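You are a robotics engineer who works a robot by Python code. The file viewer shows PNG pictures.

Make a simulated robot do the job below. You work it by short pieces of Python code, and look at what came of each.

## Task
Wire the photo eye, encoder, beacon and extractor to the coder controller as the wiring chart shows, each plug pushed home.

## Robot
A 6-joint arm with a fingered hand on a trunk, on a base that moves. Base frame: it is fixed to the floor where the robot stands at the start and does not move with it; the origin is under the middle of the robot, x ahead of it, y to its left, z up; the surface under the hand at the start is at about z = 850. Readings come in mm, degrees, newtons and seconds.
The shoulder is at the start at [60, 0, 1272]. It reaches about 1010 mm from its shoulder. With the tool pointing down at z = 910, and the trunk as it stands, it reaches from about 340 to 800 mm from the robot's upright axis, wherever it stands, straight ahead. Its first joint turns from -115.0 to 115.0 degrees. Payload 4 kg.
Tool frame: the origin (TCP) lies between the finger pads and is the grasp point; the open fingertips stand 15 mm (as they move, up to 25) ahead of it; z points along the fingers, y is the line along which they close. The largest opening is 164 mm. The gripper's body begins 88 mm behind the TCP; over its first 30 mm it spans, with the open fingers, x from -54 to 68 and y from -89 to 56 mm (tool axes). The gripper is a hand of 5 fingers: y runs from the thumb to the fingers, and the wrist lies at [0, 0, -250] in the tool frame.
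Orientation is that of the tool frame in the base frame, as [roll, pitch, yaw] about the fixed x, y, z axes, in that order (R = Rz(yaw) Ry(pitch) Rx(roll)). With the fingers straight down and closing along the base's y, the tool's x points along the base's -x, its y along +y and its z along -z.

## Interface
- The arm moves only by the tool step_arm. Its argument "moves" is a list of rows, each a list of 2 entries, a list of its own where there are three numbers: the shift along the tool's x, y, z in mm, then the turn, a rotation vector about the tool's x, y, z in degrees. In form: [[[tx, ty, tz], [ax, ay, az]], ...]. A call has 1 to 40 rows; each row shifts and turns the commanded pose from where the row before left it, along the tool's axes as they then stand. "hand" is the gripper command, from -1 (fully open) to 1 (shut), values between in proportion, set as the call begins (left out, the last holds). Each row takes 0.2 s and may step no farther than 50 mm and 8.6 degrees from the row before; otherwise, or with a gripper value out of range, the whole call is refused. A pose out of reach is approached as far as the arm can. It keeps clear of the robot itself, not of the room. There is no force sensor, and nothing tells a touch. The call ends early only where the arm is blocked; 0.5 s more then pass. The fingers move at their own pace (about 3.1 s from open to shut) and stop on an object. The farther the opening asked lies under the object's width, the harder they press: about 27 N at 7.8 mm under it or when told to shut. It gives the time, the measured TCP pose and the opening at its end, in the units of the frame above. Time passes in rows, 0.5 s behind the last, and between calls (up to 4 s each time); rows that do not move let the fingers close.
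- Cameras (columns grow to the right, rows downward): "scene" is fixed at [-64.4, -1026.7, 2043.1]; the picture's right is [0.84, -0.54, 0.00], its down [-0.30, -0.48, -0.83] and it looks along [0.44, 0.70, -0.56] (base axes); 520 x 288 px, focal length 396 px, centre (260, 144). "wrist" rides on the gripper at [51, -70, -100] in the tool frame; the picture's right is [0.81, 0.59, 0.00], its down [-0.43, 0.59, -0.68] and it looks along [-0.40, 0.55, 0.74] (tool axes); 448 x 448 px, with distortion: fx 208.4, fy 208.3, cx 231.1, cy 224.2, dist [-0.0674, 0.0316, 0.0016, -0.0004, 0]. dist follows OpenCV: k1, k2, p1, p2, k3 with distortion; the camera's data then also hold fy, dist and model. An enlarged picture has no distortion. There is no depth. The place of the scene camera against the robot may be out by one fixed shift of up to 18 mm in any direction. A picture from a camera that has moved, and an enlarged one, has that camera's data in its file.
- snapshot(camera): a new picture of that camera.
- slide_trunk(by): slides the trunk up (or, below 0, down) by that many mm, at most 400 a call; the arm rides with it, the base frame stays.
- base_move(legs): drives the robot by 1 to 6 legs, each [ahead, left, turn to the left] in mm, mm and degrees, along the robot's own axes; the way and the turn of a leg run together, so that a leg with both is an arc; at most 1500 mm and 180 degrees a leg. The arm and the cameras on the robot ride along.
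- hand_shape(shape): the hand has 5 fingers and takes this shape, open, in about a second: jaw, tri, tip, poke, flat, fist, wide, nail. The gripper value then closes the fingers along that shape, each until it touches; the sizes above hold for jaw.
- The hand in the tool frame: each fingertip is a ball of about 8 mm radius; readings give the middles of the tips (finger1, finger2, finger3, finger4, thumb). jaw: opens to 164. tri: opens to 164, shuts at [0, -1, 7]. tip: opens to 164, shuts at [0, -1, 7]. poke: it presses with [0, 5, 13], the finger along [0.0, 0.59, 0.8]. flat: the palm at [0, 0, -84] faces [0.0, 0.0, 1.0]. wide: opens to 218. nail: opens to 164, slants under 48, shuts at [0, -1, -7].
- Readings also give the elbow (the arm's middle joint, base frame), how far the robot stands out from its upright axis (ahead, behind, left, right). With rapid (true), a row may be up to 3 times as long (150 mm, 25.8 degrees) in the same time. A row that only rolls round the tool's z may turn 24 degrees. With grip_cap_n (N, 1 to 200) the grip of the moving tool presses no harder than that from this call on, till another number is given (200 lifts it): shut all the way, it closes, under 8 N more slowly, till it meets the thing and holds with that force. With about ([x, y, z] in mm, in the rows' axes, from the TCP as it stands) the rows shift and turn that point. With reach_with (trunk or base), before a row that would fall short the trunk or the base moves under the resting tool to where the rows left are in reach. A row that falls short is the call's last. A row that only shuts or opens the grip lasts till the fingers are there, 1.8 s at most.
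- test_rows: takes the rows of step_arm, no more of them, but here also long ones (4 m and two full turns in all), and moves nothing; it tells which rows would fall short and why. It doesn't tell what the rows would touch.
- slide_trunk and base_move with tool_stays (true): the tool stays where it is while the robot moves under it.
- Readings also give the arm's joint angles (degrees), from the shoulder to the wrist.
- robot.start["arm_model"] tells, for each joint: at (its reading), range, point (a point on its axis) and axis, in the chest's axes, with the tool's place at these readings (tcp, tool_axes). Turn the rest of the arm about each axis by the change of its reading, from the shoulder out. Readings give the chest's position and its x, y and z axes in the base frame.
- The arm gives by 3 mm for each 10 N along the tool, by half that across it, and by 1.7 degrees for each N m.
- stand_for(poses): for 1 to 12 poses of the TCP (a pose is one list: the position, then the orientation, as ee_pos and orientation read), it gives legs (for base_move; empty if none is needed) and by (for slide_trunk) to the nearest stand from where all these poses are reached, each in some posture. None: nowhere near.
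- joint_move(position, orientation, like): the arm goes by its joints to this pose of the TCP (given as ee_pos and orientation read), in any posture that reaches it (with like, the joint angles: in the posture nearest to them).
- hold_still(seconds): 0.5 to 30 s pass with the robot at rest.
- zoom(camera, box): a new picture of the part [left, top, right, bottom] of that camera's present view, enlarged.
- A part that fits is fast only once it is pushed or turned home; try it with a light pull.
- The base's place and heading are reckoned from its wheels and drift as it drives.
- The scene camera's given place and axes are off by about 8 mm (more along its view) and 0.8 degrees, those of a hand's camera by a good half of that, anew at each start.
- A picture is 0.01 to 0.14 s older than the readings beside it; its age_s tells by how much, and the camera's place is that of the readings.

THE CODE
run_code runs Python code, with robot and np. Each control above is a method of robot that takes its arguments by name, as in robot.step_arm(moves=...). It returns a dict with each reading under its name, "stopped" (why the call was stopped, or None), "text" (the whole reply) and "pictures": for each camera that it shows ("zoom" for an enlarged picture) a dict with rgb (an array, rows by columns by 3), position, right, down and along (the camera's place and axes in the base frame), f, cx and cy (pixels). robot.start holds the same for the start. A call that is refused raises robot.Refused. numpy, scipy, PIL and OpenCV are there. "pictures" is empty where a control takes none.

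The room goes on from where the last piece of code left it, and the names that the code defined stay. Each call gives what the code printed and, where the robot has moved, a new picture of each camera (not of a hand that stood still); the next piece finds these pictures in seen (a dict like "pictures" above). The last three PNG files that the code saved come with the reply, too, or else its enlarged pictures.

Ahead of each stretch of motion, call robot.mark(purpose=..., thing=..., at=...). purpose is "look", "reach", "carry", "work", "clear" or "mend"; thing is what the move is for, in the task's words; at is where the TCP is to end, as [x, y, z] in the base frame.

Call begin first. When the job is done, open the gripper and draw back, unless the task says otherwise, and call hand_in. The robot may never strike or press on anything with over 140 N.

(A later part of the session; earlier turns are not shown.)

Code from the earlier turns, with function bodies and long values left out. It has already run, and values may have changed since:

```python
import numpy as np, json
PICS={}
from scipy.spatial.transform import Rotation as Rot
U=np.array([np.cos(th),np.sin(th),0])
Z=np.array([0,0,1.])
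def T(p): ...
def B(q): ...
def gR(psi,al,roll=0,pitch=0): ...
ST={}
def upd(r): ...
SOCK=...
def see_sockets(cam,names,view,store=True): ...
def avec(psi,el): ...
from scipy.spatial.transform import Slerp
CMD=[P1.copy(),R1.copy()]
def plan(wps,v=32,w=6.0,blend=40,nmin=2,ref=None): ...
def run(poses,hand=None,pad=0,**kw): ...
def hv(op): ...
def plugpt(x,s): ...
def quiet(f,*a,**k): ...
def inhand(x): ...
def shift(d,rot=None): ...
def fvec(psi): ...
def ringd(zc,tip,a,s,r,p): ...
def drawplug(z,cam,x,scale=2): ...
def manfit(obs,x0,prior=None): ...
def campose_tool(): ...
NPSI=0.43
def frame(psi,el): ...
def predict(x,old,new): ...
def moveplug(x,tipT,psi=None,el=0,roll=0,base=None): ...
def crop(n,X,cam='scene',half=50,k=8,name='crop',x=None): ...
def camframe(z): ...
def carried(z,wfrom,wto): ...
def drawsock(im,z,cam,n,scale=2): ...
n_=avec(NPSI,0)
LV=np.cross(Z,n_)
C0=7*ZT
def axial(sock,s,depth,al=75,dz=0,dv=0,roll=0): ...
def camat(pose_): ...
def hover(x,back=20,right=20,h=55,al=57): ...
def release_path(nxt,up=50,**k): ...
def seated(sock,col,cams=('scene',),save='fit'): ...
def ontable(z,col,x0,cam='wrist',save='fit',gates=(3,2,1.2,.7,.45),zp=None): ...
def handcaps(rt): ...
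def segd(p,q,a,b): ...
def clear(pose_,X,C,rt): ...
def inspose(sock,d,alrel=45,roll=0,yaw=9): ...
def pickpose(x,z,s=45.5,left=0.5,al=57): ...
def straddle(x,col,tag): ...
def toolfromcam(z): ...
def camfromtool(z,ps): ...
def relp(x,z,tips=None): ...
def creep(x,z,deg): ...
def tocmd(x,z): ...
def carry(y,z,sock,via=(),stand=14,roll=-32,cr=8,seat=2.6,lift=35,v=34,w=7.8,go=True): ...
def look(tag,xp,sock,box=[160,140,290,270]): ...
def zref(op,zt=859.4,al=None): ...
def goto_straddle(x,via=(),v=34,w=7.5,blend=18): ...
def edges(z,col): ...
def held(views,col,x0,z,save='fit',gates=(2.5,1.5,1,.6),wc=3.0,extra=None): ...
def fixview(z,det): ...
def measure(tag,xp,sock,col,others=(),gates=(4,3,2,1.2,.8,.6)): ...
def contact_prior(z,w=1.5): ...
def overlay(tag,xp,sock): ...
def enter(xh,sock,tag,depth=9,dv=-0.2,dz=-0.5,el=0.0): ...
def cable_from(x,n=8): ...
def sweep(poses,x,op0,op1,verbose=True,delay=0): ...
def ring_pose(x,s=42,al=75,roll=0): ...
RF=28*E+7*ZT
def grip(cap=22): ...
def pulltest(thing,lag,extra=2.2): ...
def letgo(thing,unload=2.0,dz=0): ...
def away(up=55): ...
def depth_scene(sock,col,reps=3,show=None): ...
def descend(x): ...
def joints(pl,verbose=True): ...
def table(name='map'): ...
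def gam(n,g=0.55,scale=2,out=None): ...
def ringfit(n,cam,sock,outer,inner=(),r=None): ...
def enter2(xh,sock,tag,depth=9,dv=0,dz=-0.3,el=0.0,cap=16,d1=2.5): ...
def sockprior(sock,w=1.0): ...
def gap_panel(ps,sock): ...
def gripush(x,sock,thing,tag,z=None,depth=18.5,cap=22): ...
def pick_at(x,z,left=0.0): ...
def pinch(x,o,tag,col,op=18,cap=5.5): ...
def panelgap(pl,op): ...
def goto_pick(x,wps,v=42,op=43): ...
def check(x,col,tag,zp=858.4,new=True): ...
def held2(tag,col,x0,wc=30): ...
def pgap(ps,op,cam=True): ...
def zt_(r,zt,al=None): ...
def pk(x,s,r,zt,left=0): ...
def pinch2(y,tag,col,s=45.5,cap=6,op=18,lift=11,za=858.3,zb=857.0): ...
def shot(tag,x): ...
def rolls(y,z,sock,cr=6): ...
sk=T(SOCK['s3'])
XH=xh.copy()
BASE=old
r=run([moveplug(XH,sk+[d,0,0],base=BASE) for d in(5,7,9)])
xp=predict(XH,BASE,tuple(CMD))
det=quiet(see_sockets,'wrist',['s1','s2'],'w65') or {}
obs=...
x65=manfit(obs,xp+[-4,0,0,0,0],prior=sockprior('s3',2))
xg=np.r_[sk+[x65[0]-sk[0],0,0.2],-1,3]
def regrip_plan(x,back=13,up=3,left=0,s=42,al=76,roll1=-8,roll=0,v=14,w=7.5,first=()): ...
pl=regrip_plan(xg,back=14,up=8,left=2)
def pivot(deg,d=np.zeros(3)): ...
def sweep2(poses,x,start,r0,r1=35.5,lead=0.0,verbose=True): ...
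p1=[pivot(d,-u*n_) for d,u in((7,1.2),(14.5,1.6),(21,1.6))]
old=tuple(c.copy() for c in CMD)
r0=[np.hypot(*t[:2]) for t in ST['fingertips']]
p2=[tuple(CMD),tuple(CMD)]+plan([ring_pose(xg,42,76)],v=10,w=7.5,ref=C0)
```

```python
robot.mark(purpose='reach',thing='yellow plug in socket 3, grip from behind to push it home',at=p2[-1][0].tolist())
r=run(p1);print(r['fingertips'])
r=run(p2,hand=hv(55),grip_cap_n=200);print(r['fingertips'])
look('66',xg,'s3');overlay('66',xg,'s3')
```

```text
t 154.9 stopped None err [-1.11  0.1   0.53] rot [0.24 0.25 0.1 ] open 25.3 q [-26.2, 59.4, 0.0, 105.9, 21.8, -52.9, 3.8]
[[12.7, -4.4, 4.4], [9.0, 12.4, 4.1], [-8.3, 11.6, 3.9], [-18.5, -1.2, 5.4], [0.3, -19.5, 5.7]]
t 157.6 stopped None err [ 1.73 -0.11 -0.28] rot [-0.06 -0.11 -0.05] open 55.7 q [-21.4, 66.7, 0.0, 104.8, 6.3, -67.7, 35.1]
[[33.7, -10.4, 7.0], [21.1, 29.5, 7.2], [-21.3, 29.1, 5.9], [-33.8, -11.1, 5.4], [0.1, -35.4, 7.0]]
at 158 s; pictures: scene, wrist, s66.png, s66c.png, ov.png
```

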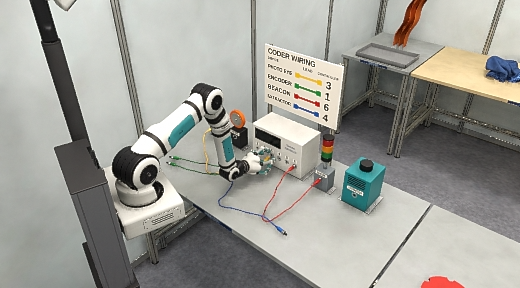

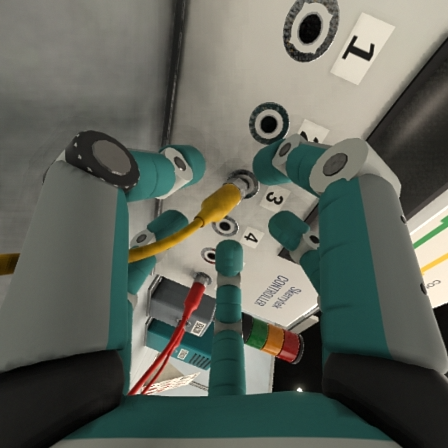

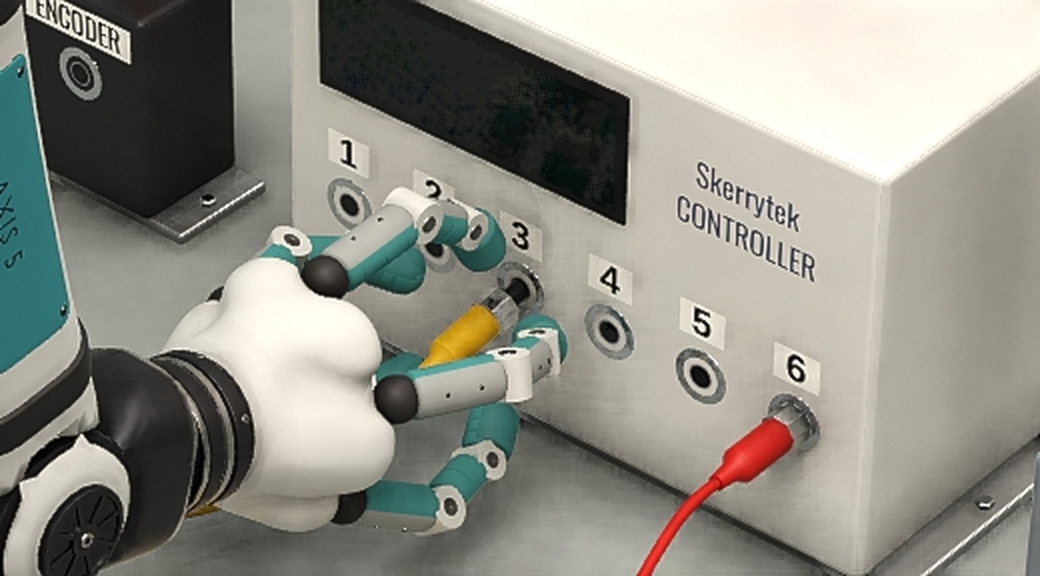

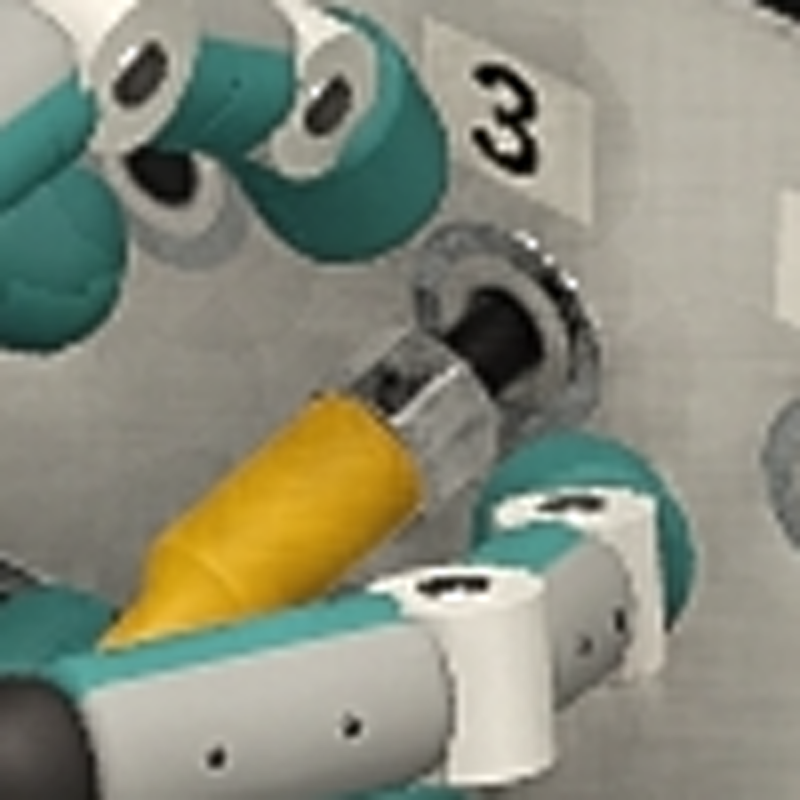

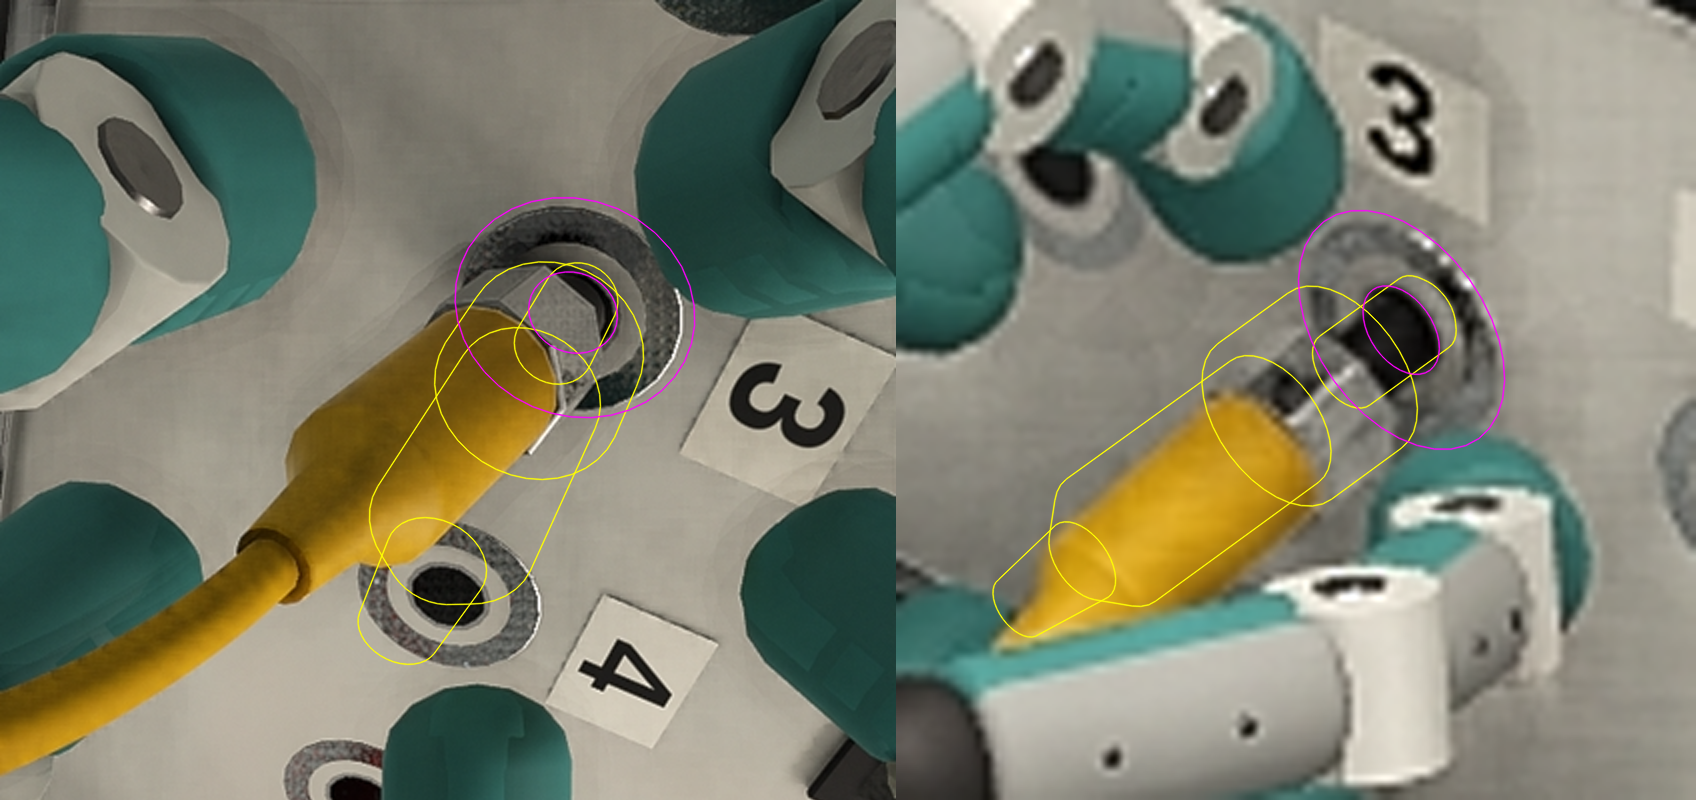

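```python
det=quiet(see_sockets,'wrist',['s1','s2','s4'],'w66') or {}
PICS['w66f']=fixview(PICS['w66'],det)
obs=[('w66f','wrist',dict(body=[(425,330),(380,365),(330,402),(297,427),(528,455),(480,500),(440,540),(410,562)],front=[(450,316),(480,307),(515,320),(545,350),(558,390),(550,425)],tail=[(288,482),(245,535),(308,592),(355,563)],rear=[(240,548),(262,528),(295,545),(310,575),(295,602)])),
     ('s66c','scene',dict(front=[(335,395),(365,402),(400,440),(420,490)],body=[(160,535),(220,483),(300,413),(410,522),(360,560)],tail=[(110,630),(135,597)],pin=[(455,325),(500,395)]))]
x66=manfit(obs,xg+[-1,0,0,0,8],prior=sockprior('s3',1));print(x66[:3]-T(SOCK['s3']));relp(x66,PICS['w66f']);overlay('66',x66,'s3')
```

```text
view fix [ 0.88 -0.54  0.2 ] [-0.05 -0.02  0.04] res 0.7892704333534166
plug [858.35  18.08 920.74  -2.72  13.05] rms 0.83 sd [0.22 0.19 0.15 0.29 0.2 ]
[ 2.6  -0.06  0.55]
f1(33.7,31.2,16.5) f2(21.2,-2.2,38.5) f3(32.9,-36.5,16.5) f4(51.8,-23.4,-18.8) th(51.5,18.3,-19.1)
at 158 s; pictures: sock_wrist.png, ov.png
```

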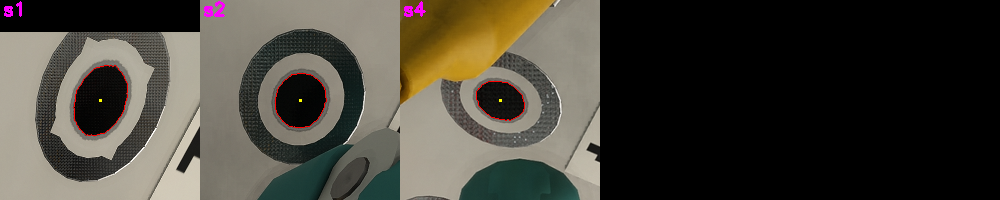

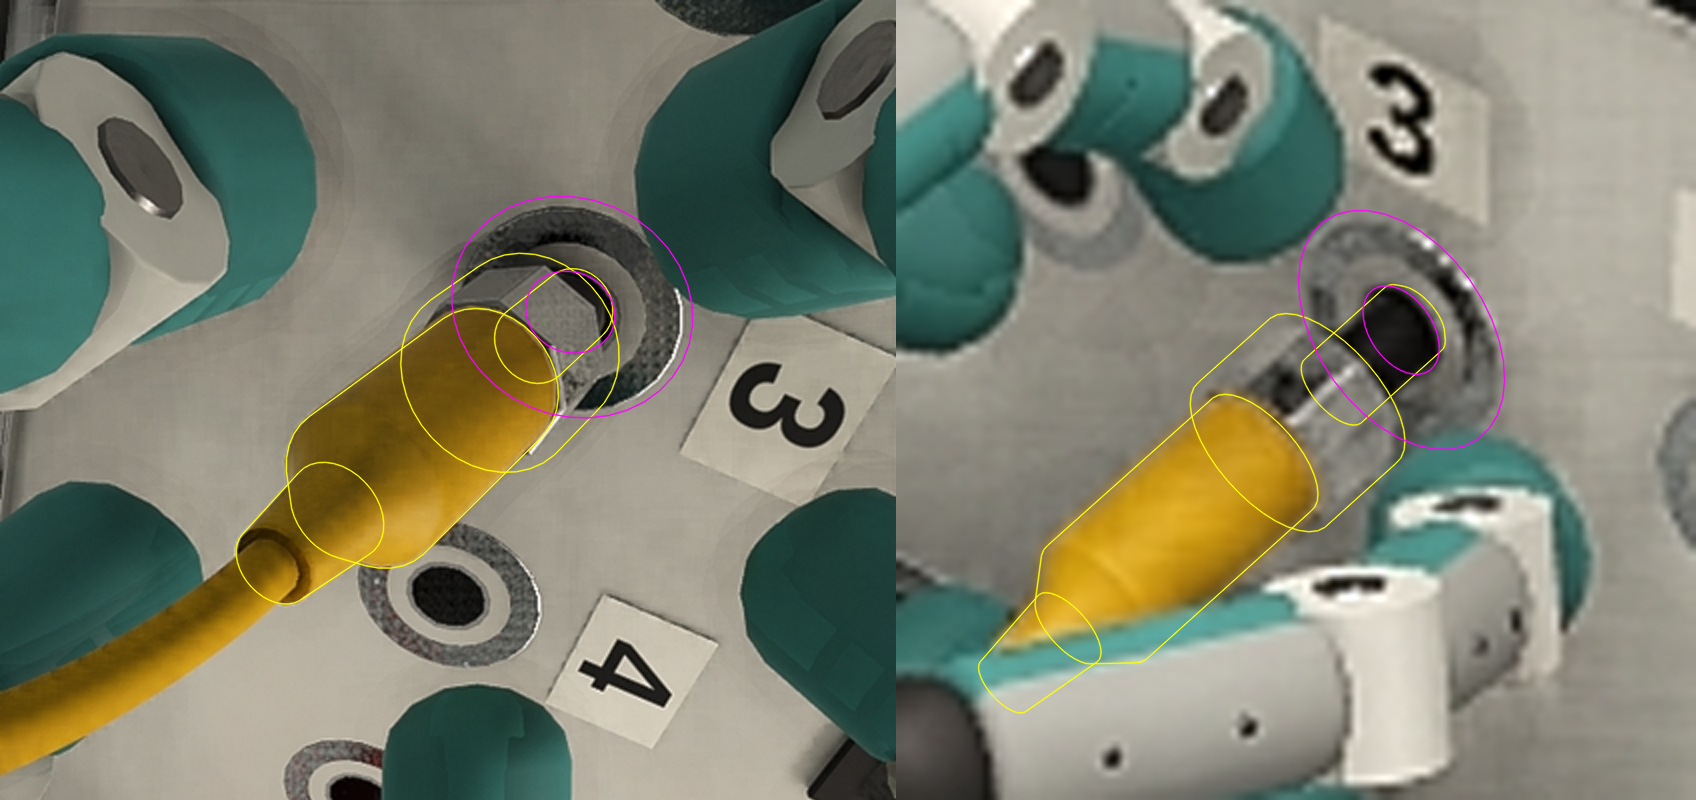

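```python
c=T(CMD[0]+CMD[1]@C0)-sk;print('ring centre',c)
robot.mark(purpose='work',thing='yellow plug, push home in socket 3',at=(CMD[0]+16*n_).tolist())
d=np.array([0.,-c[1]+0.3,-c[2]-1.0]);
r=run([shift(B(d))]*2,hand=1,grip_cap_n=22);print(r['fingertips'])
if r['opening']>19: grip(22)
xp=np.r_[sk+[3,0,0],NPSI,1];look('67',xp,'s3');overlay('67',xp,'s3')
```

```text
ring centre [-37.6    0.73  -2.  ]
t 158.4 stopped None err [1.64 0.03 0.42] rot [-0.05 -0.19 -0.11] open 38.5 q [-21.3, 66.4, 0.0, 105.1, 6.2, -67.7, 35.0]
[[25.9, -8.1, 6.5], [16.7, 21.0, 7.1], [-17.8, 23.8, 6.0], [-27.0, -8.8, 6.5], [-0.6, -25.2, 6.3]]
159.3 21.7 [[12.1, -3.9, 8.0], [7.1, 9.2, 6.9], [-9.7, 14.3, 6.2], [-18.3, -4.3, 6.9], [0.3, -24.2, 7.5]]
at 159 s; pictures: scene, wrist, s67.png, s67c.png, ov.png
```

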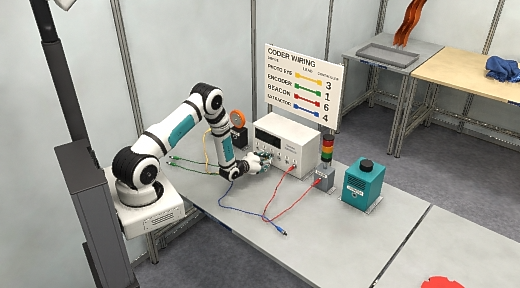

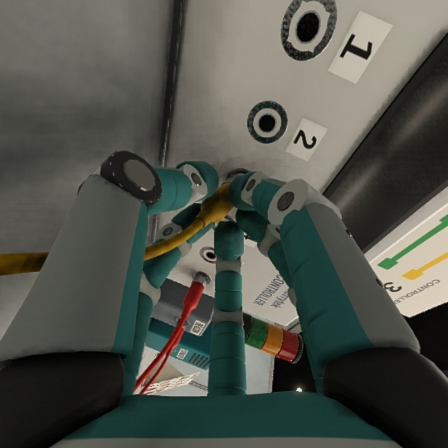

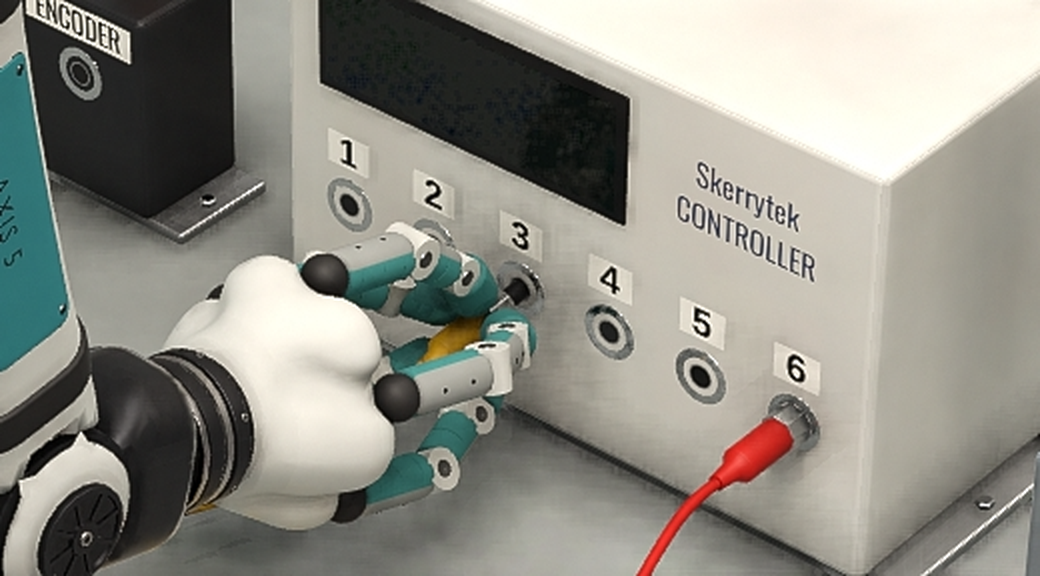

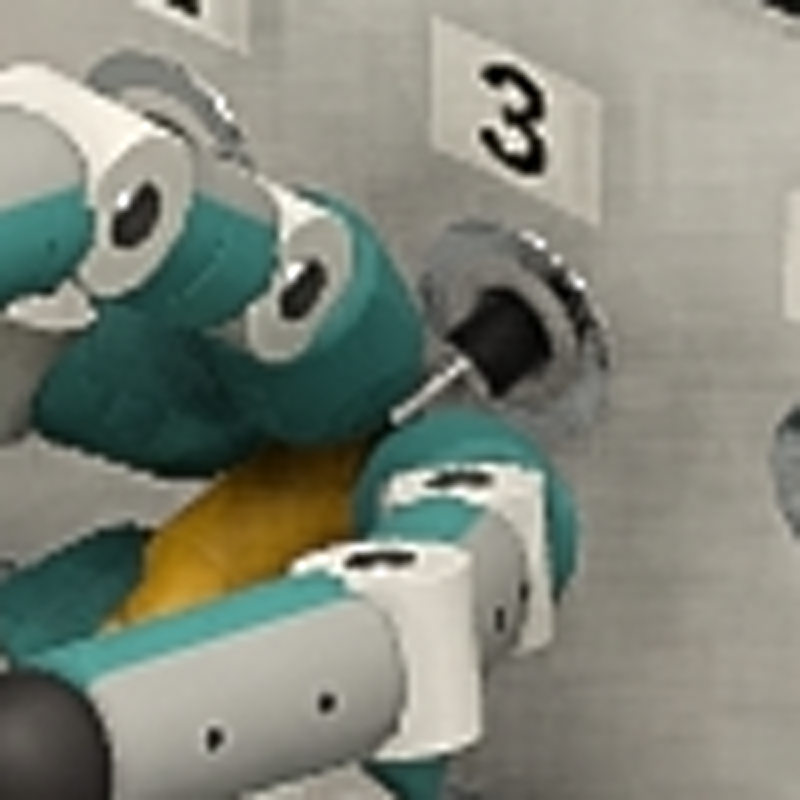

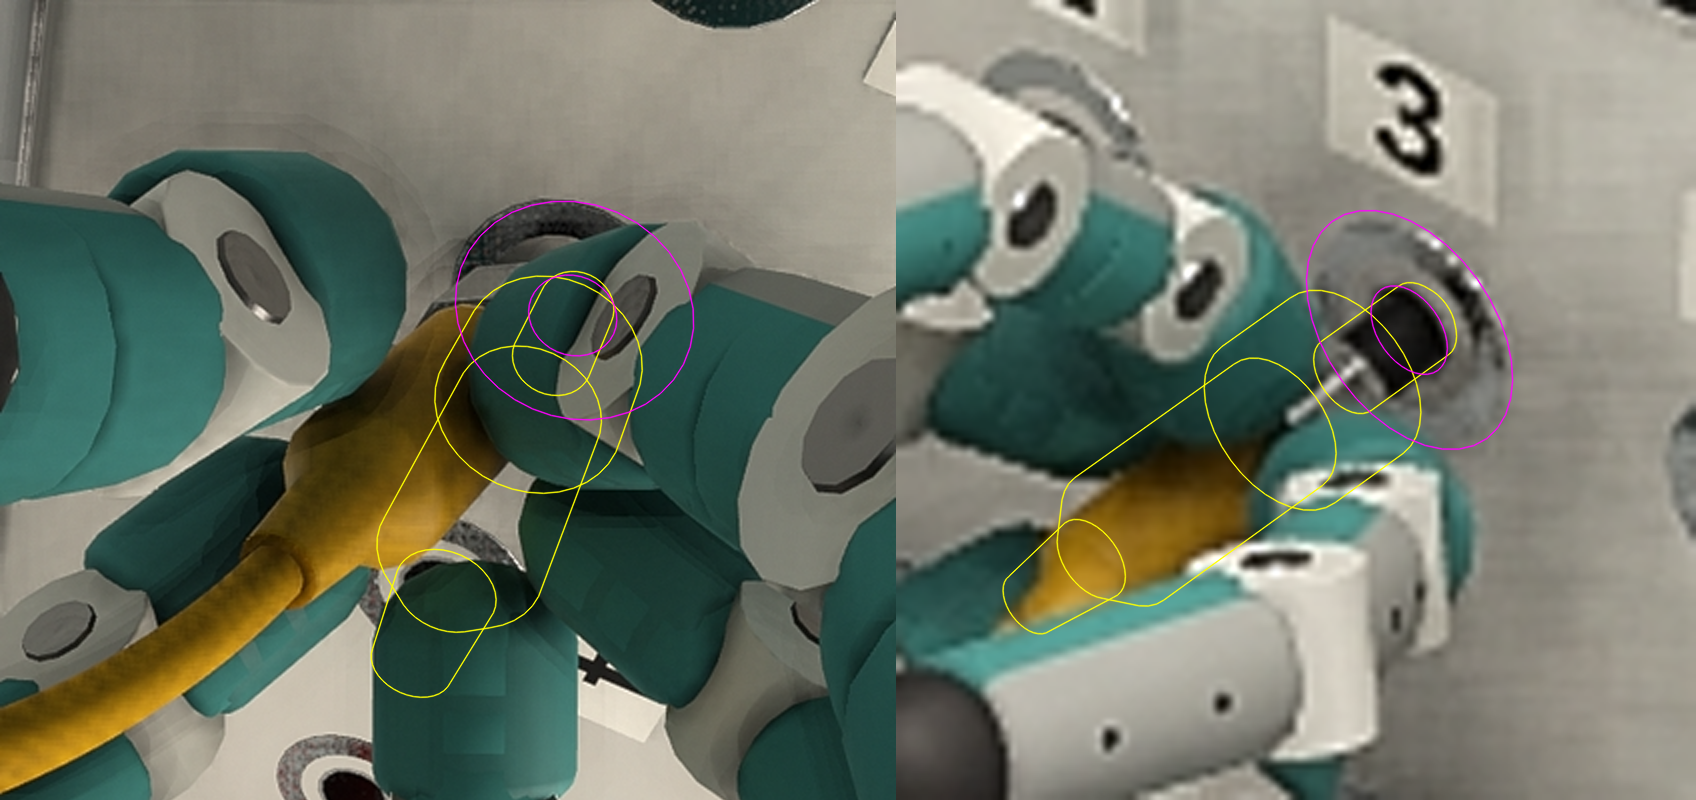

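```python
r=upd(robot.hold_still(seconds=0.5));print(r['t'],r['opening'],r['fingertips'])
look('68',xp,'s3');gam('w68',.7)
det=quiet(see_sockets,'wrist',['s1','s2'],'w68') or {}
PICS['w68f']=fixview(PICS['w68'],det);overlay('68',x66,'s3')
```

```text
159.8 18.7 [[13.6, -3.7, 7.6], [4.8, 6.1, 11.2], [-7.5, 9.2, 8.1], [-18.3, -4.3, 6.9], [-0.5, -24.9, 6.8]]
view fix [ 0.59 -0.93  1.34] [ 0.01 -0.14 -0.11] res 1.1274895482565837
at 160 s; pictures: scene, wrist, w68g.png, sock_wrist.png, ov.png
```

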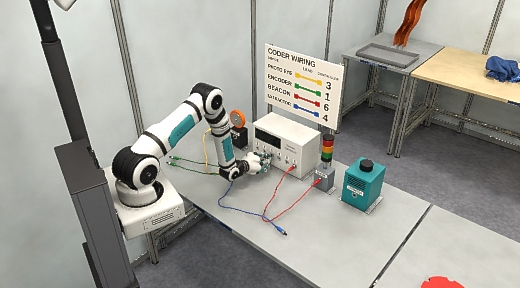

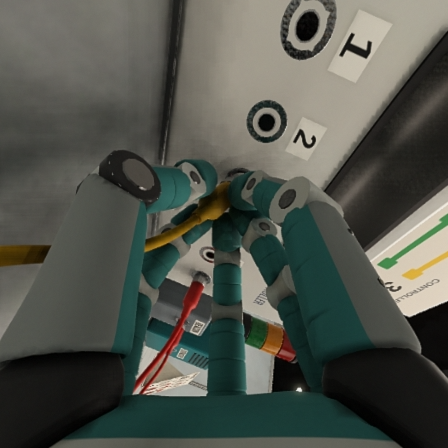

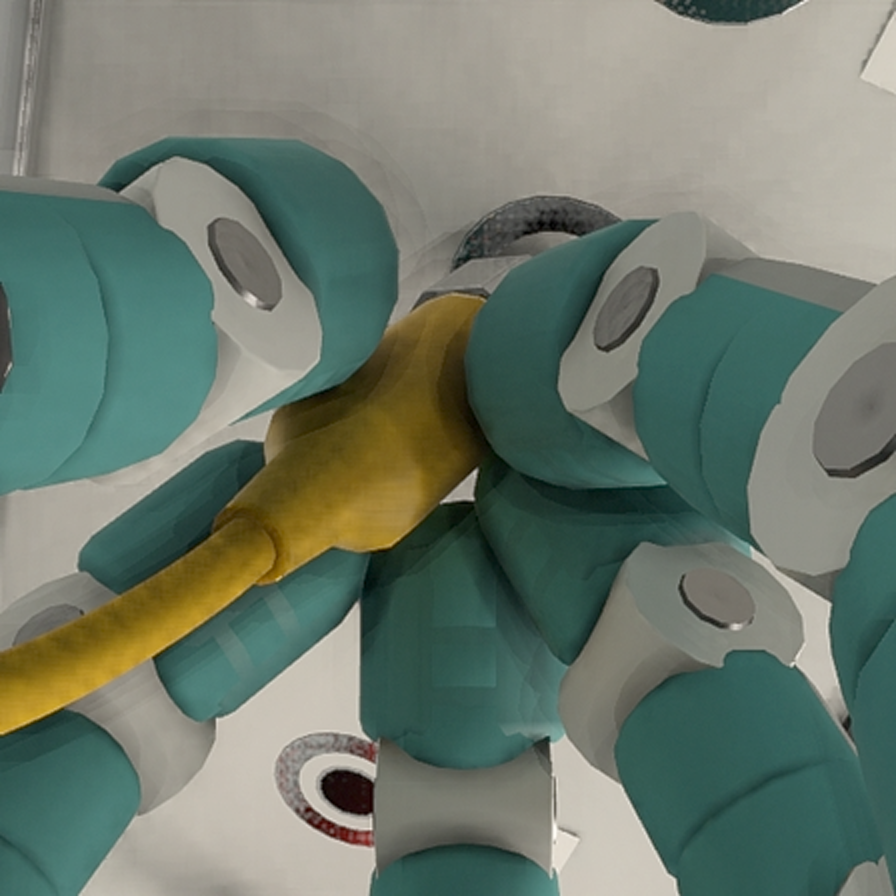

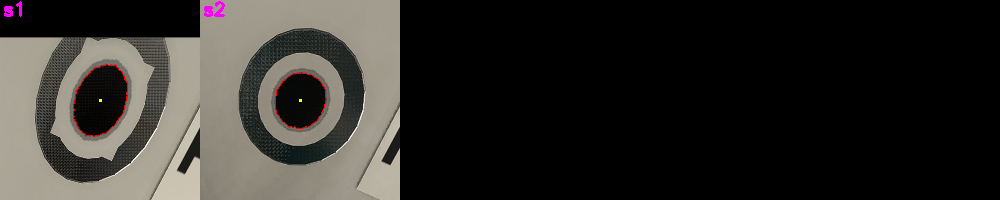

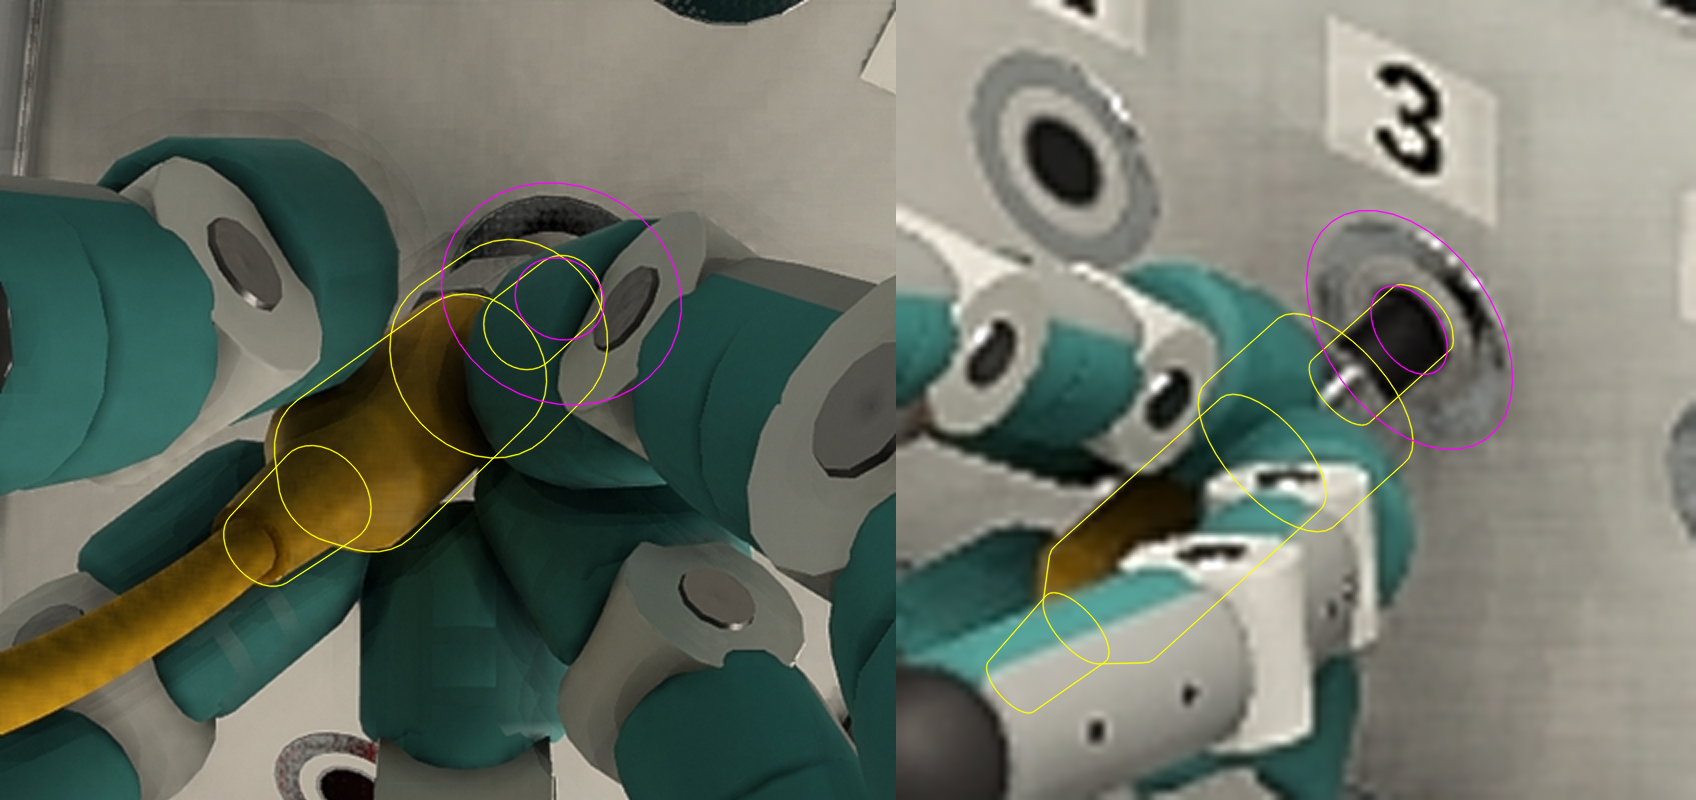

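```python
def pushhome(x,sock,tag,depth=19,z=None,step=3):
    sk=T(SOCK[sock]);dd=x[0]-sk[0];pl=[]
    k=max(1,int(np.ceil(np.hypot(x[3]-NPSI,x[4])/6.5)))
    for i in range(1,k+1):
        f=i/k;pl.append(moveplug(x,np.r_[sk[0]+dd+f*2,x[1]*(1-f)+sk[1]*f,x[2]*(1-f)+sk[2]*f],psi=x[3]*(1-f)+NPSI*f,el=x[4]*(1-f)))
    n=max(2,int(np.ceil((depth-dd-2)/step)))
    pl+=[moveplug(x,sk+[dd+2+(depth-dd-2)*i/n,0,0]) for i in range(1,n+1)]
    print('finger gap at the end',gap_panel(pl[-1],sock));r=run(pl);print(r['fingertips'])
    xp=np.r_[sk+[13,0,0],NPSI,0];look(tag,xp,sock);overlay(tag,xp,sock);return r
r=pushhome(x66+[0,0,0,0,0.5],'s3','69',depth=19)
```

```text
finger gap at the end [10.   7.9  9.4 18.1 21.3]
t 161.8 stopped None err [-11.81  -0.08   2.47] rot [-0.28  0.88  0.14] open 18.4 q [-19.1, 57.3, 0.0, 106.7, 0.3, -45.5, 36.4]
[[8.2, -6.7, 5.0], [2.5, 2.0, 8.7], [-6.0, 3.7, 5.4], [-15.4, -3.3, 5.3], [0.5, -23.0, 7.1]]
at 162 s; pictures: scene, wrist, s69.png, s69c.png, ov.png
```

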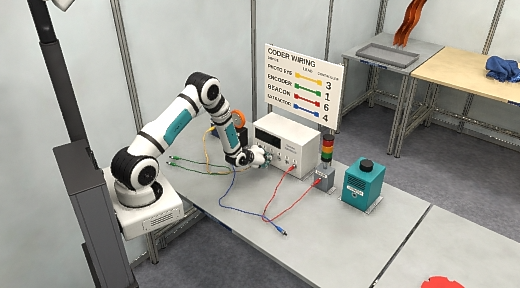

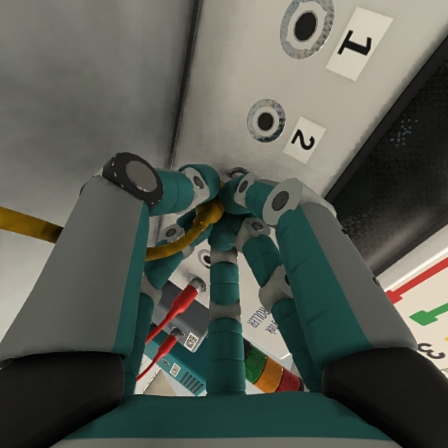

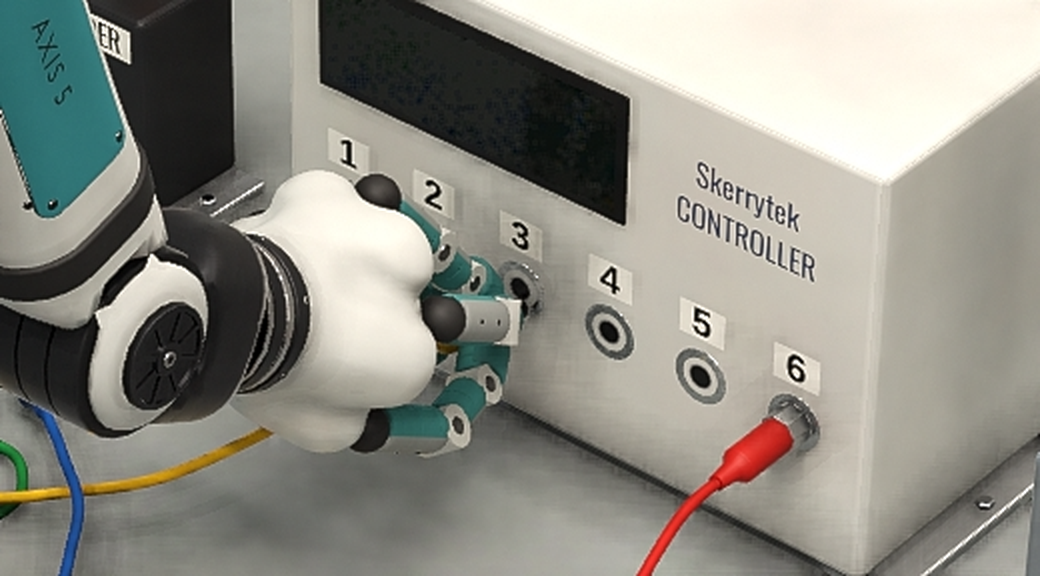

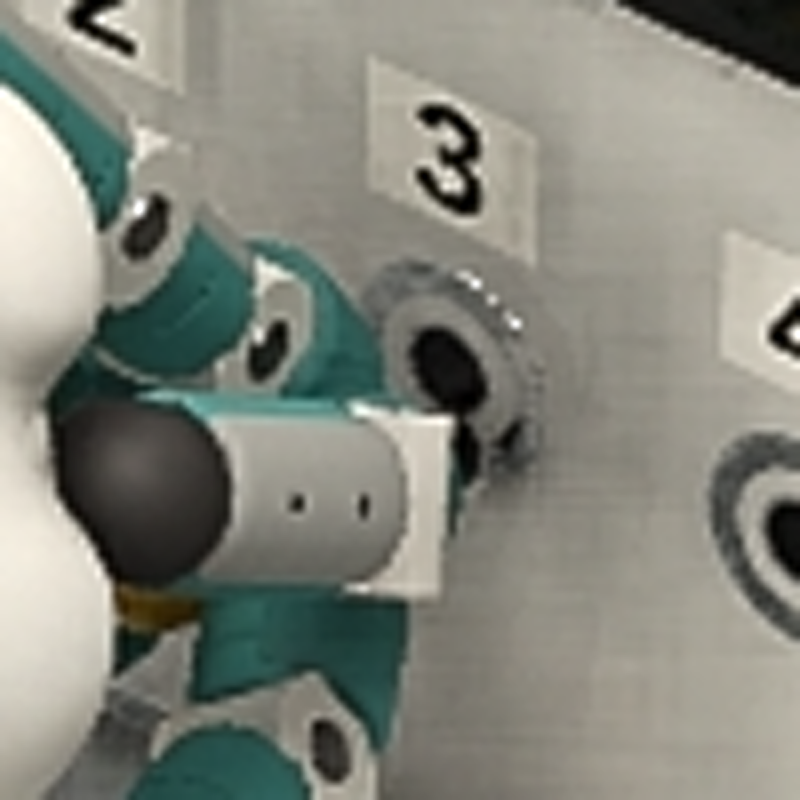

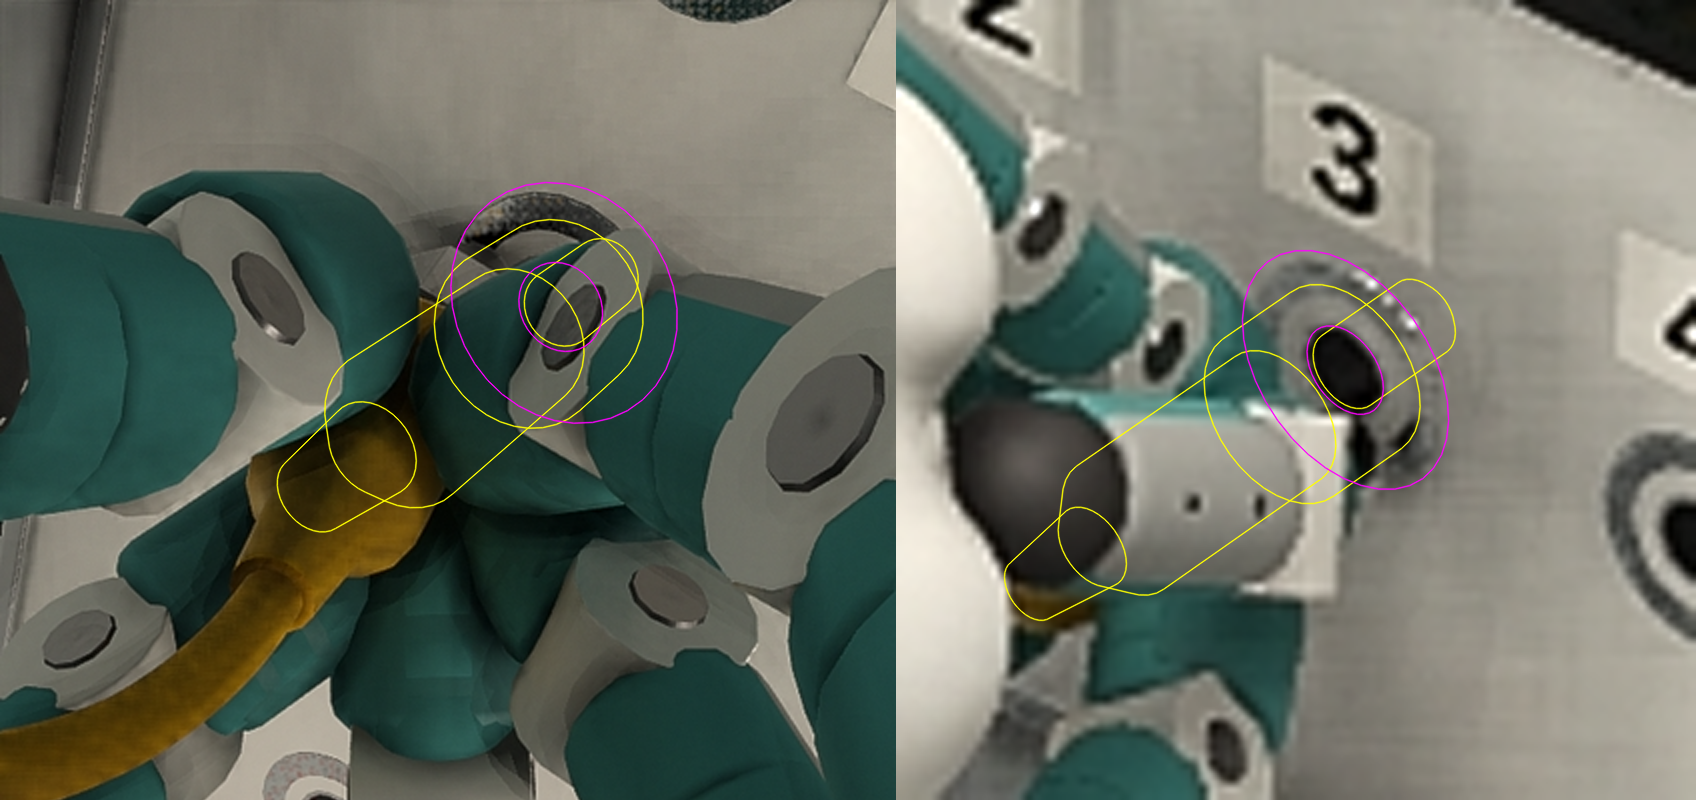

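```python
robot.mark(purpose='mend',thing='yellow plug, back off and line up with socket 3',at=(CMD[0]-25*n_).tolist())
r=run([shift(-8*n_),shift(-17*n_),shift(-25*n_)]);print(r['fingertips'])
xp=np.r_[sk+[-8,0,-7],NPSI,-10];look('70',xp,'s3');gam('w70',.7);gam('s70c',.8)
det=quiet(see_sockets,'wrist',['s1','s2'],'w70') or {}
PICS['w70f']=fixview(PICS['w70'],det);overlay('70',xp,'s3');gam('w70',.7);gam('s70c',.8)
```

```text
t 162.9 stopped None err [ 1.19 -0.64  1.27] rot [ 0.01  0.03 -0.18] open 18.1 q [-19.2, 56.6, 0.0, 109.6, 0.7, -48.7, 36.3]
[[8.5, -4.8, 4.1], [3.2, 3.1, 8.6], [-6.0, 3.7, 5.4], [-15.4, -3.3, 5.3], [0.5, -23.0, 7.1]]
view fix [-0.01  0.67  0.84] [ 0.04 -0.12  0.04] res 0.3927777143629234
at 163 s; pictures: scene, wrist, ov.png, w70g.png, s70cg.png
```

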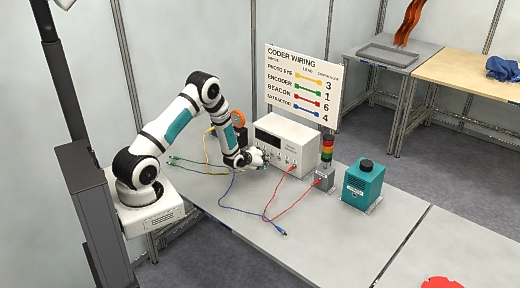

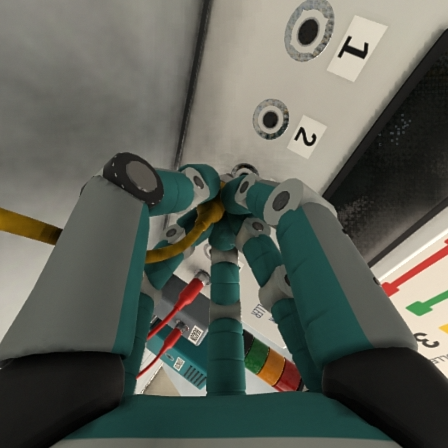

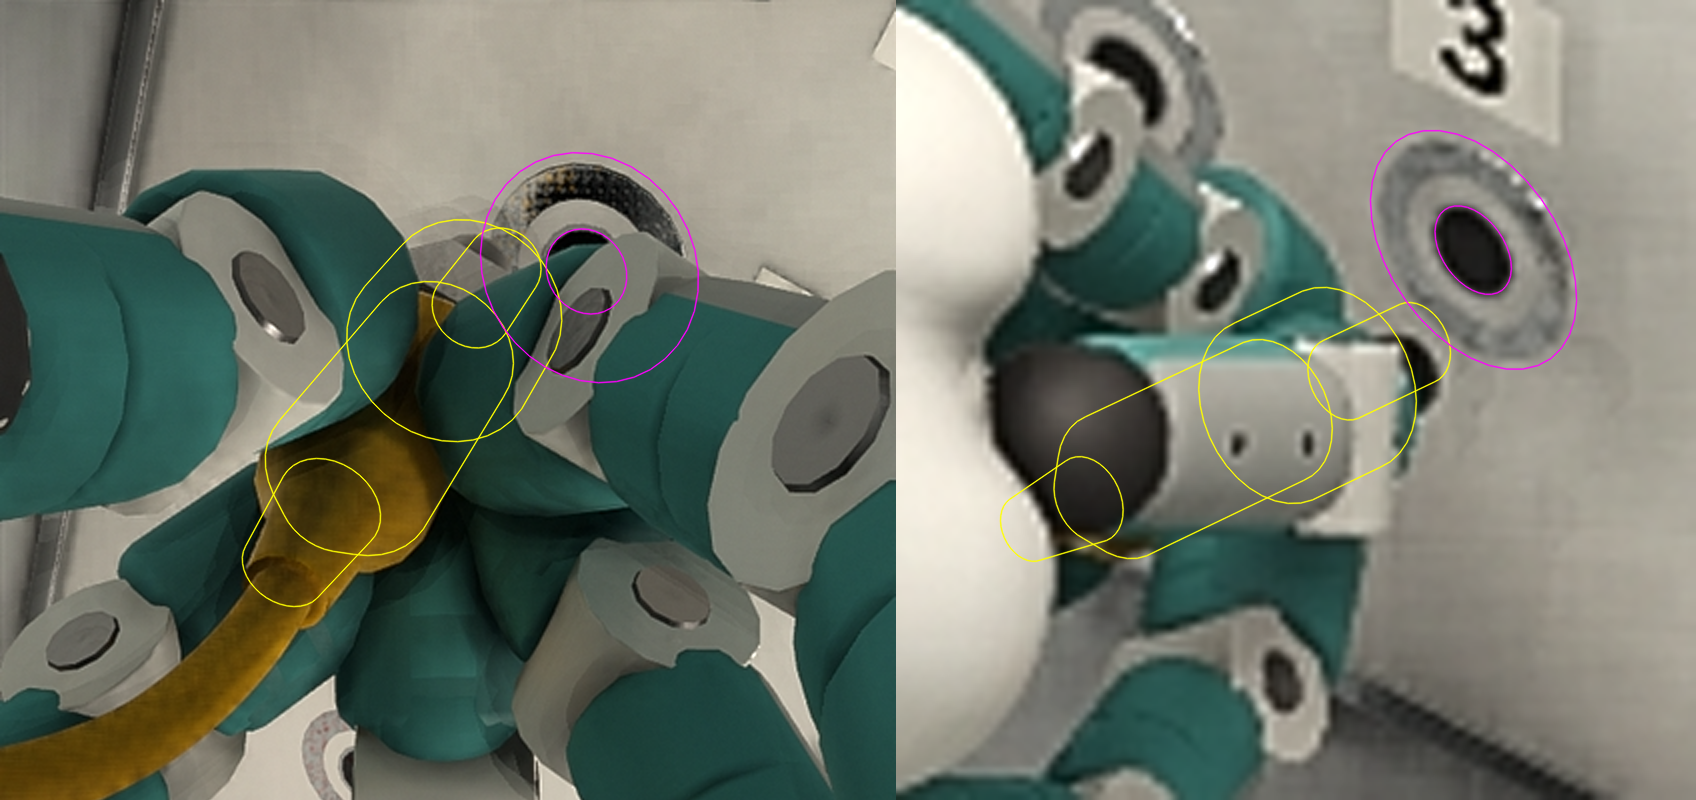

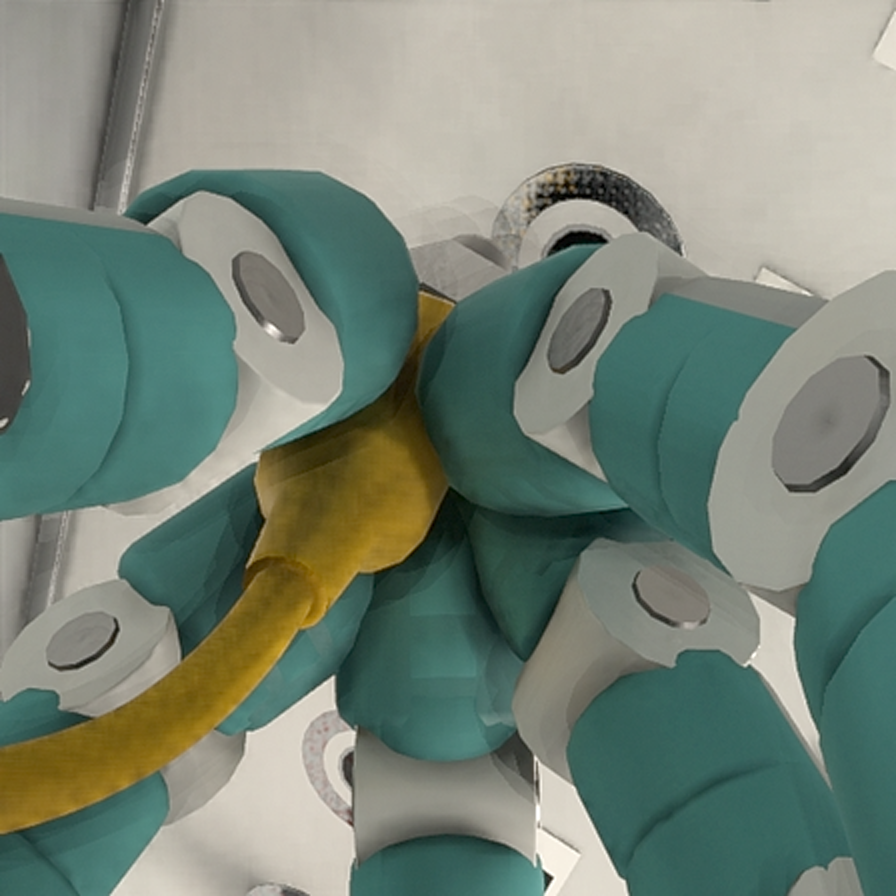

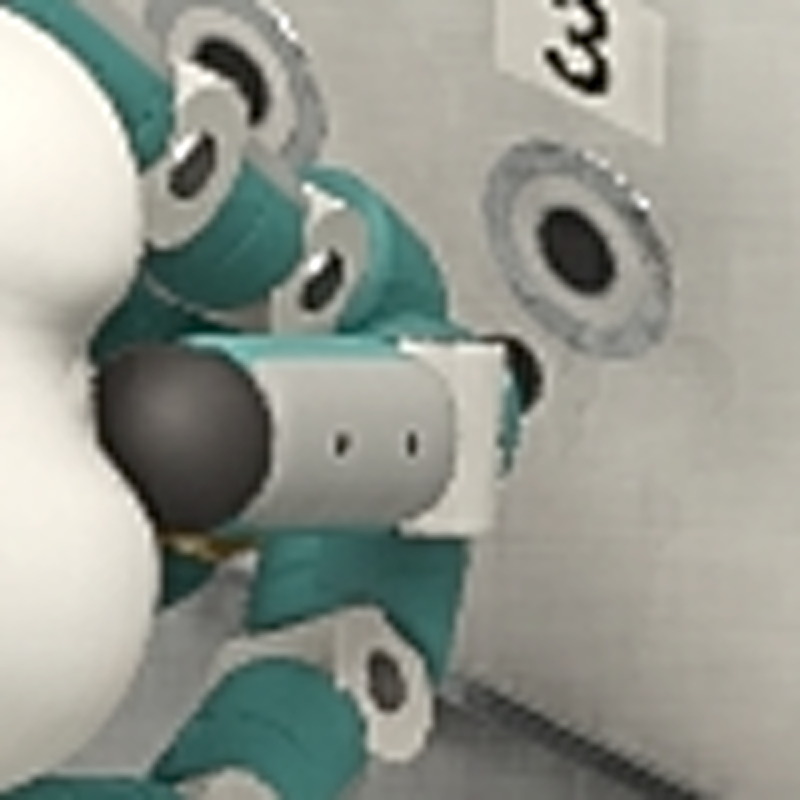

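```python
obs=[('w70f','wrist',dict(body=[(258,455),(255,485),(447,490),(428,530),(405,560),(380,570)],front=[(420,292),(437,296),(453,304)],tail=[(260,535),(247,567),(325,612),(345,588),(357,573)],rear=[(247,575),(262,559),(290,560),(315,578),(327,600),(315,625)],pin=[(458,236),(480,236),(497,245),(510,265)])),
     ('s70c','scene',dict(pin=[(500,337),(522,340),(538,360),(543,385),(532,405)]))]
def ringprior(z,w=.5):
    P,R=toolfromcam(z);tp=np.array([P+R@np.array(t) for t in ST['fingertips']])
    return lambda x:list((np.linalg.norm(np.cross(tp-B(x[:3]),avec(x[3],x[4])),axis=1)-14)*w)
x70=manfit(obs,np.r_[sk+[-10,0,-8],0,-12]);print(x70[:3]-sk);relp(x70,PICS['w70f']);overlay('70',x70,'s3');print(np.degrees(np.arccos(-CMD[1][2,2])))
```

```text
plug [844.71  17.25 911.12  -0.47 -13.42] rms 0.65 sd [0.3  0.16 0.18 0.2  0.16]
[-11.05  -0.89  -9.06]
f1(39.5,7.0,11.4) f2(34.0,-1.7,13.6) f3(38.0,-9.7,9.6) f4(40.6,-13.3,-1.2) th(41.5,11.1,-8.2)
62.45197349979984
at 163 s; pictures: ov.png
```

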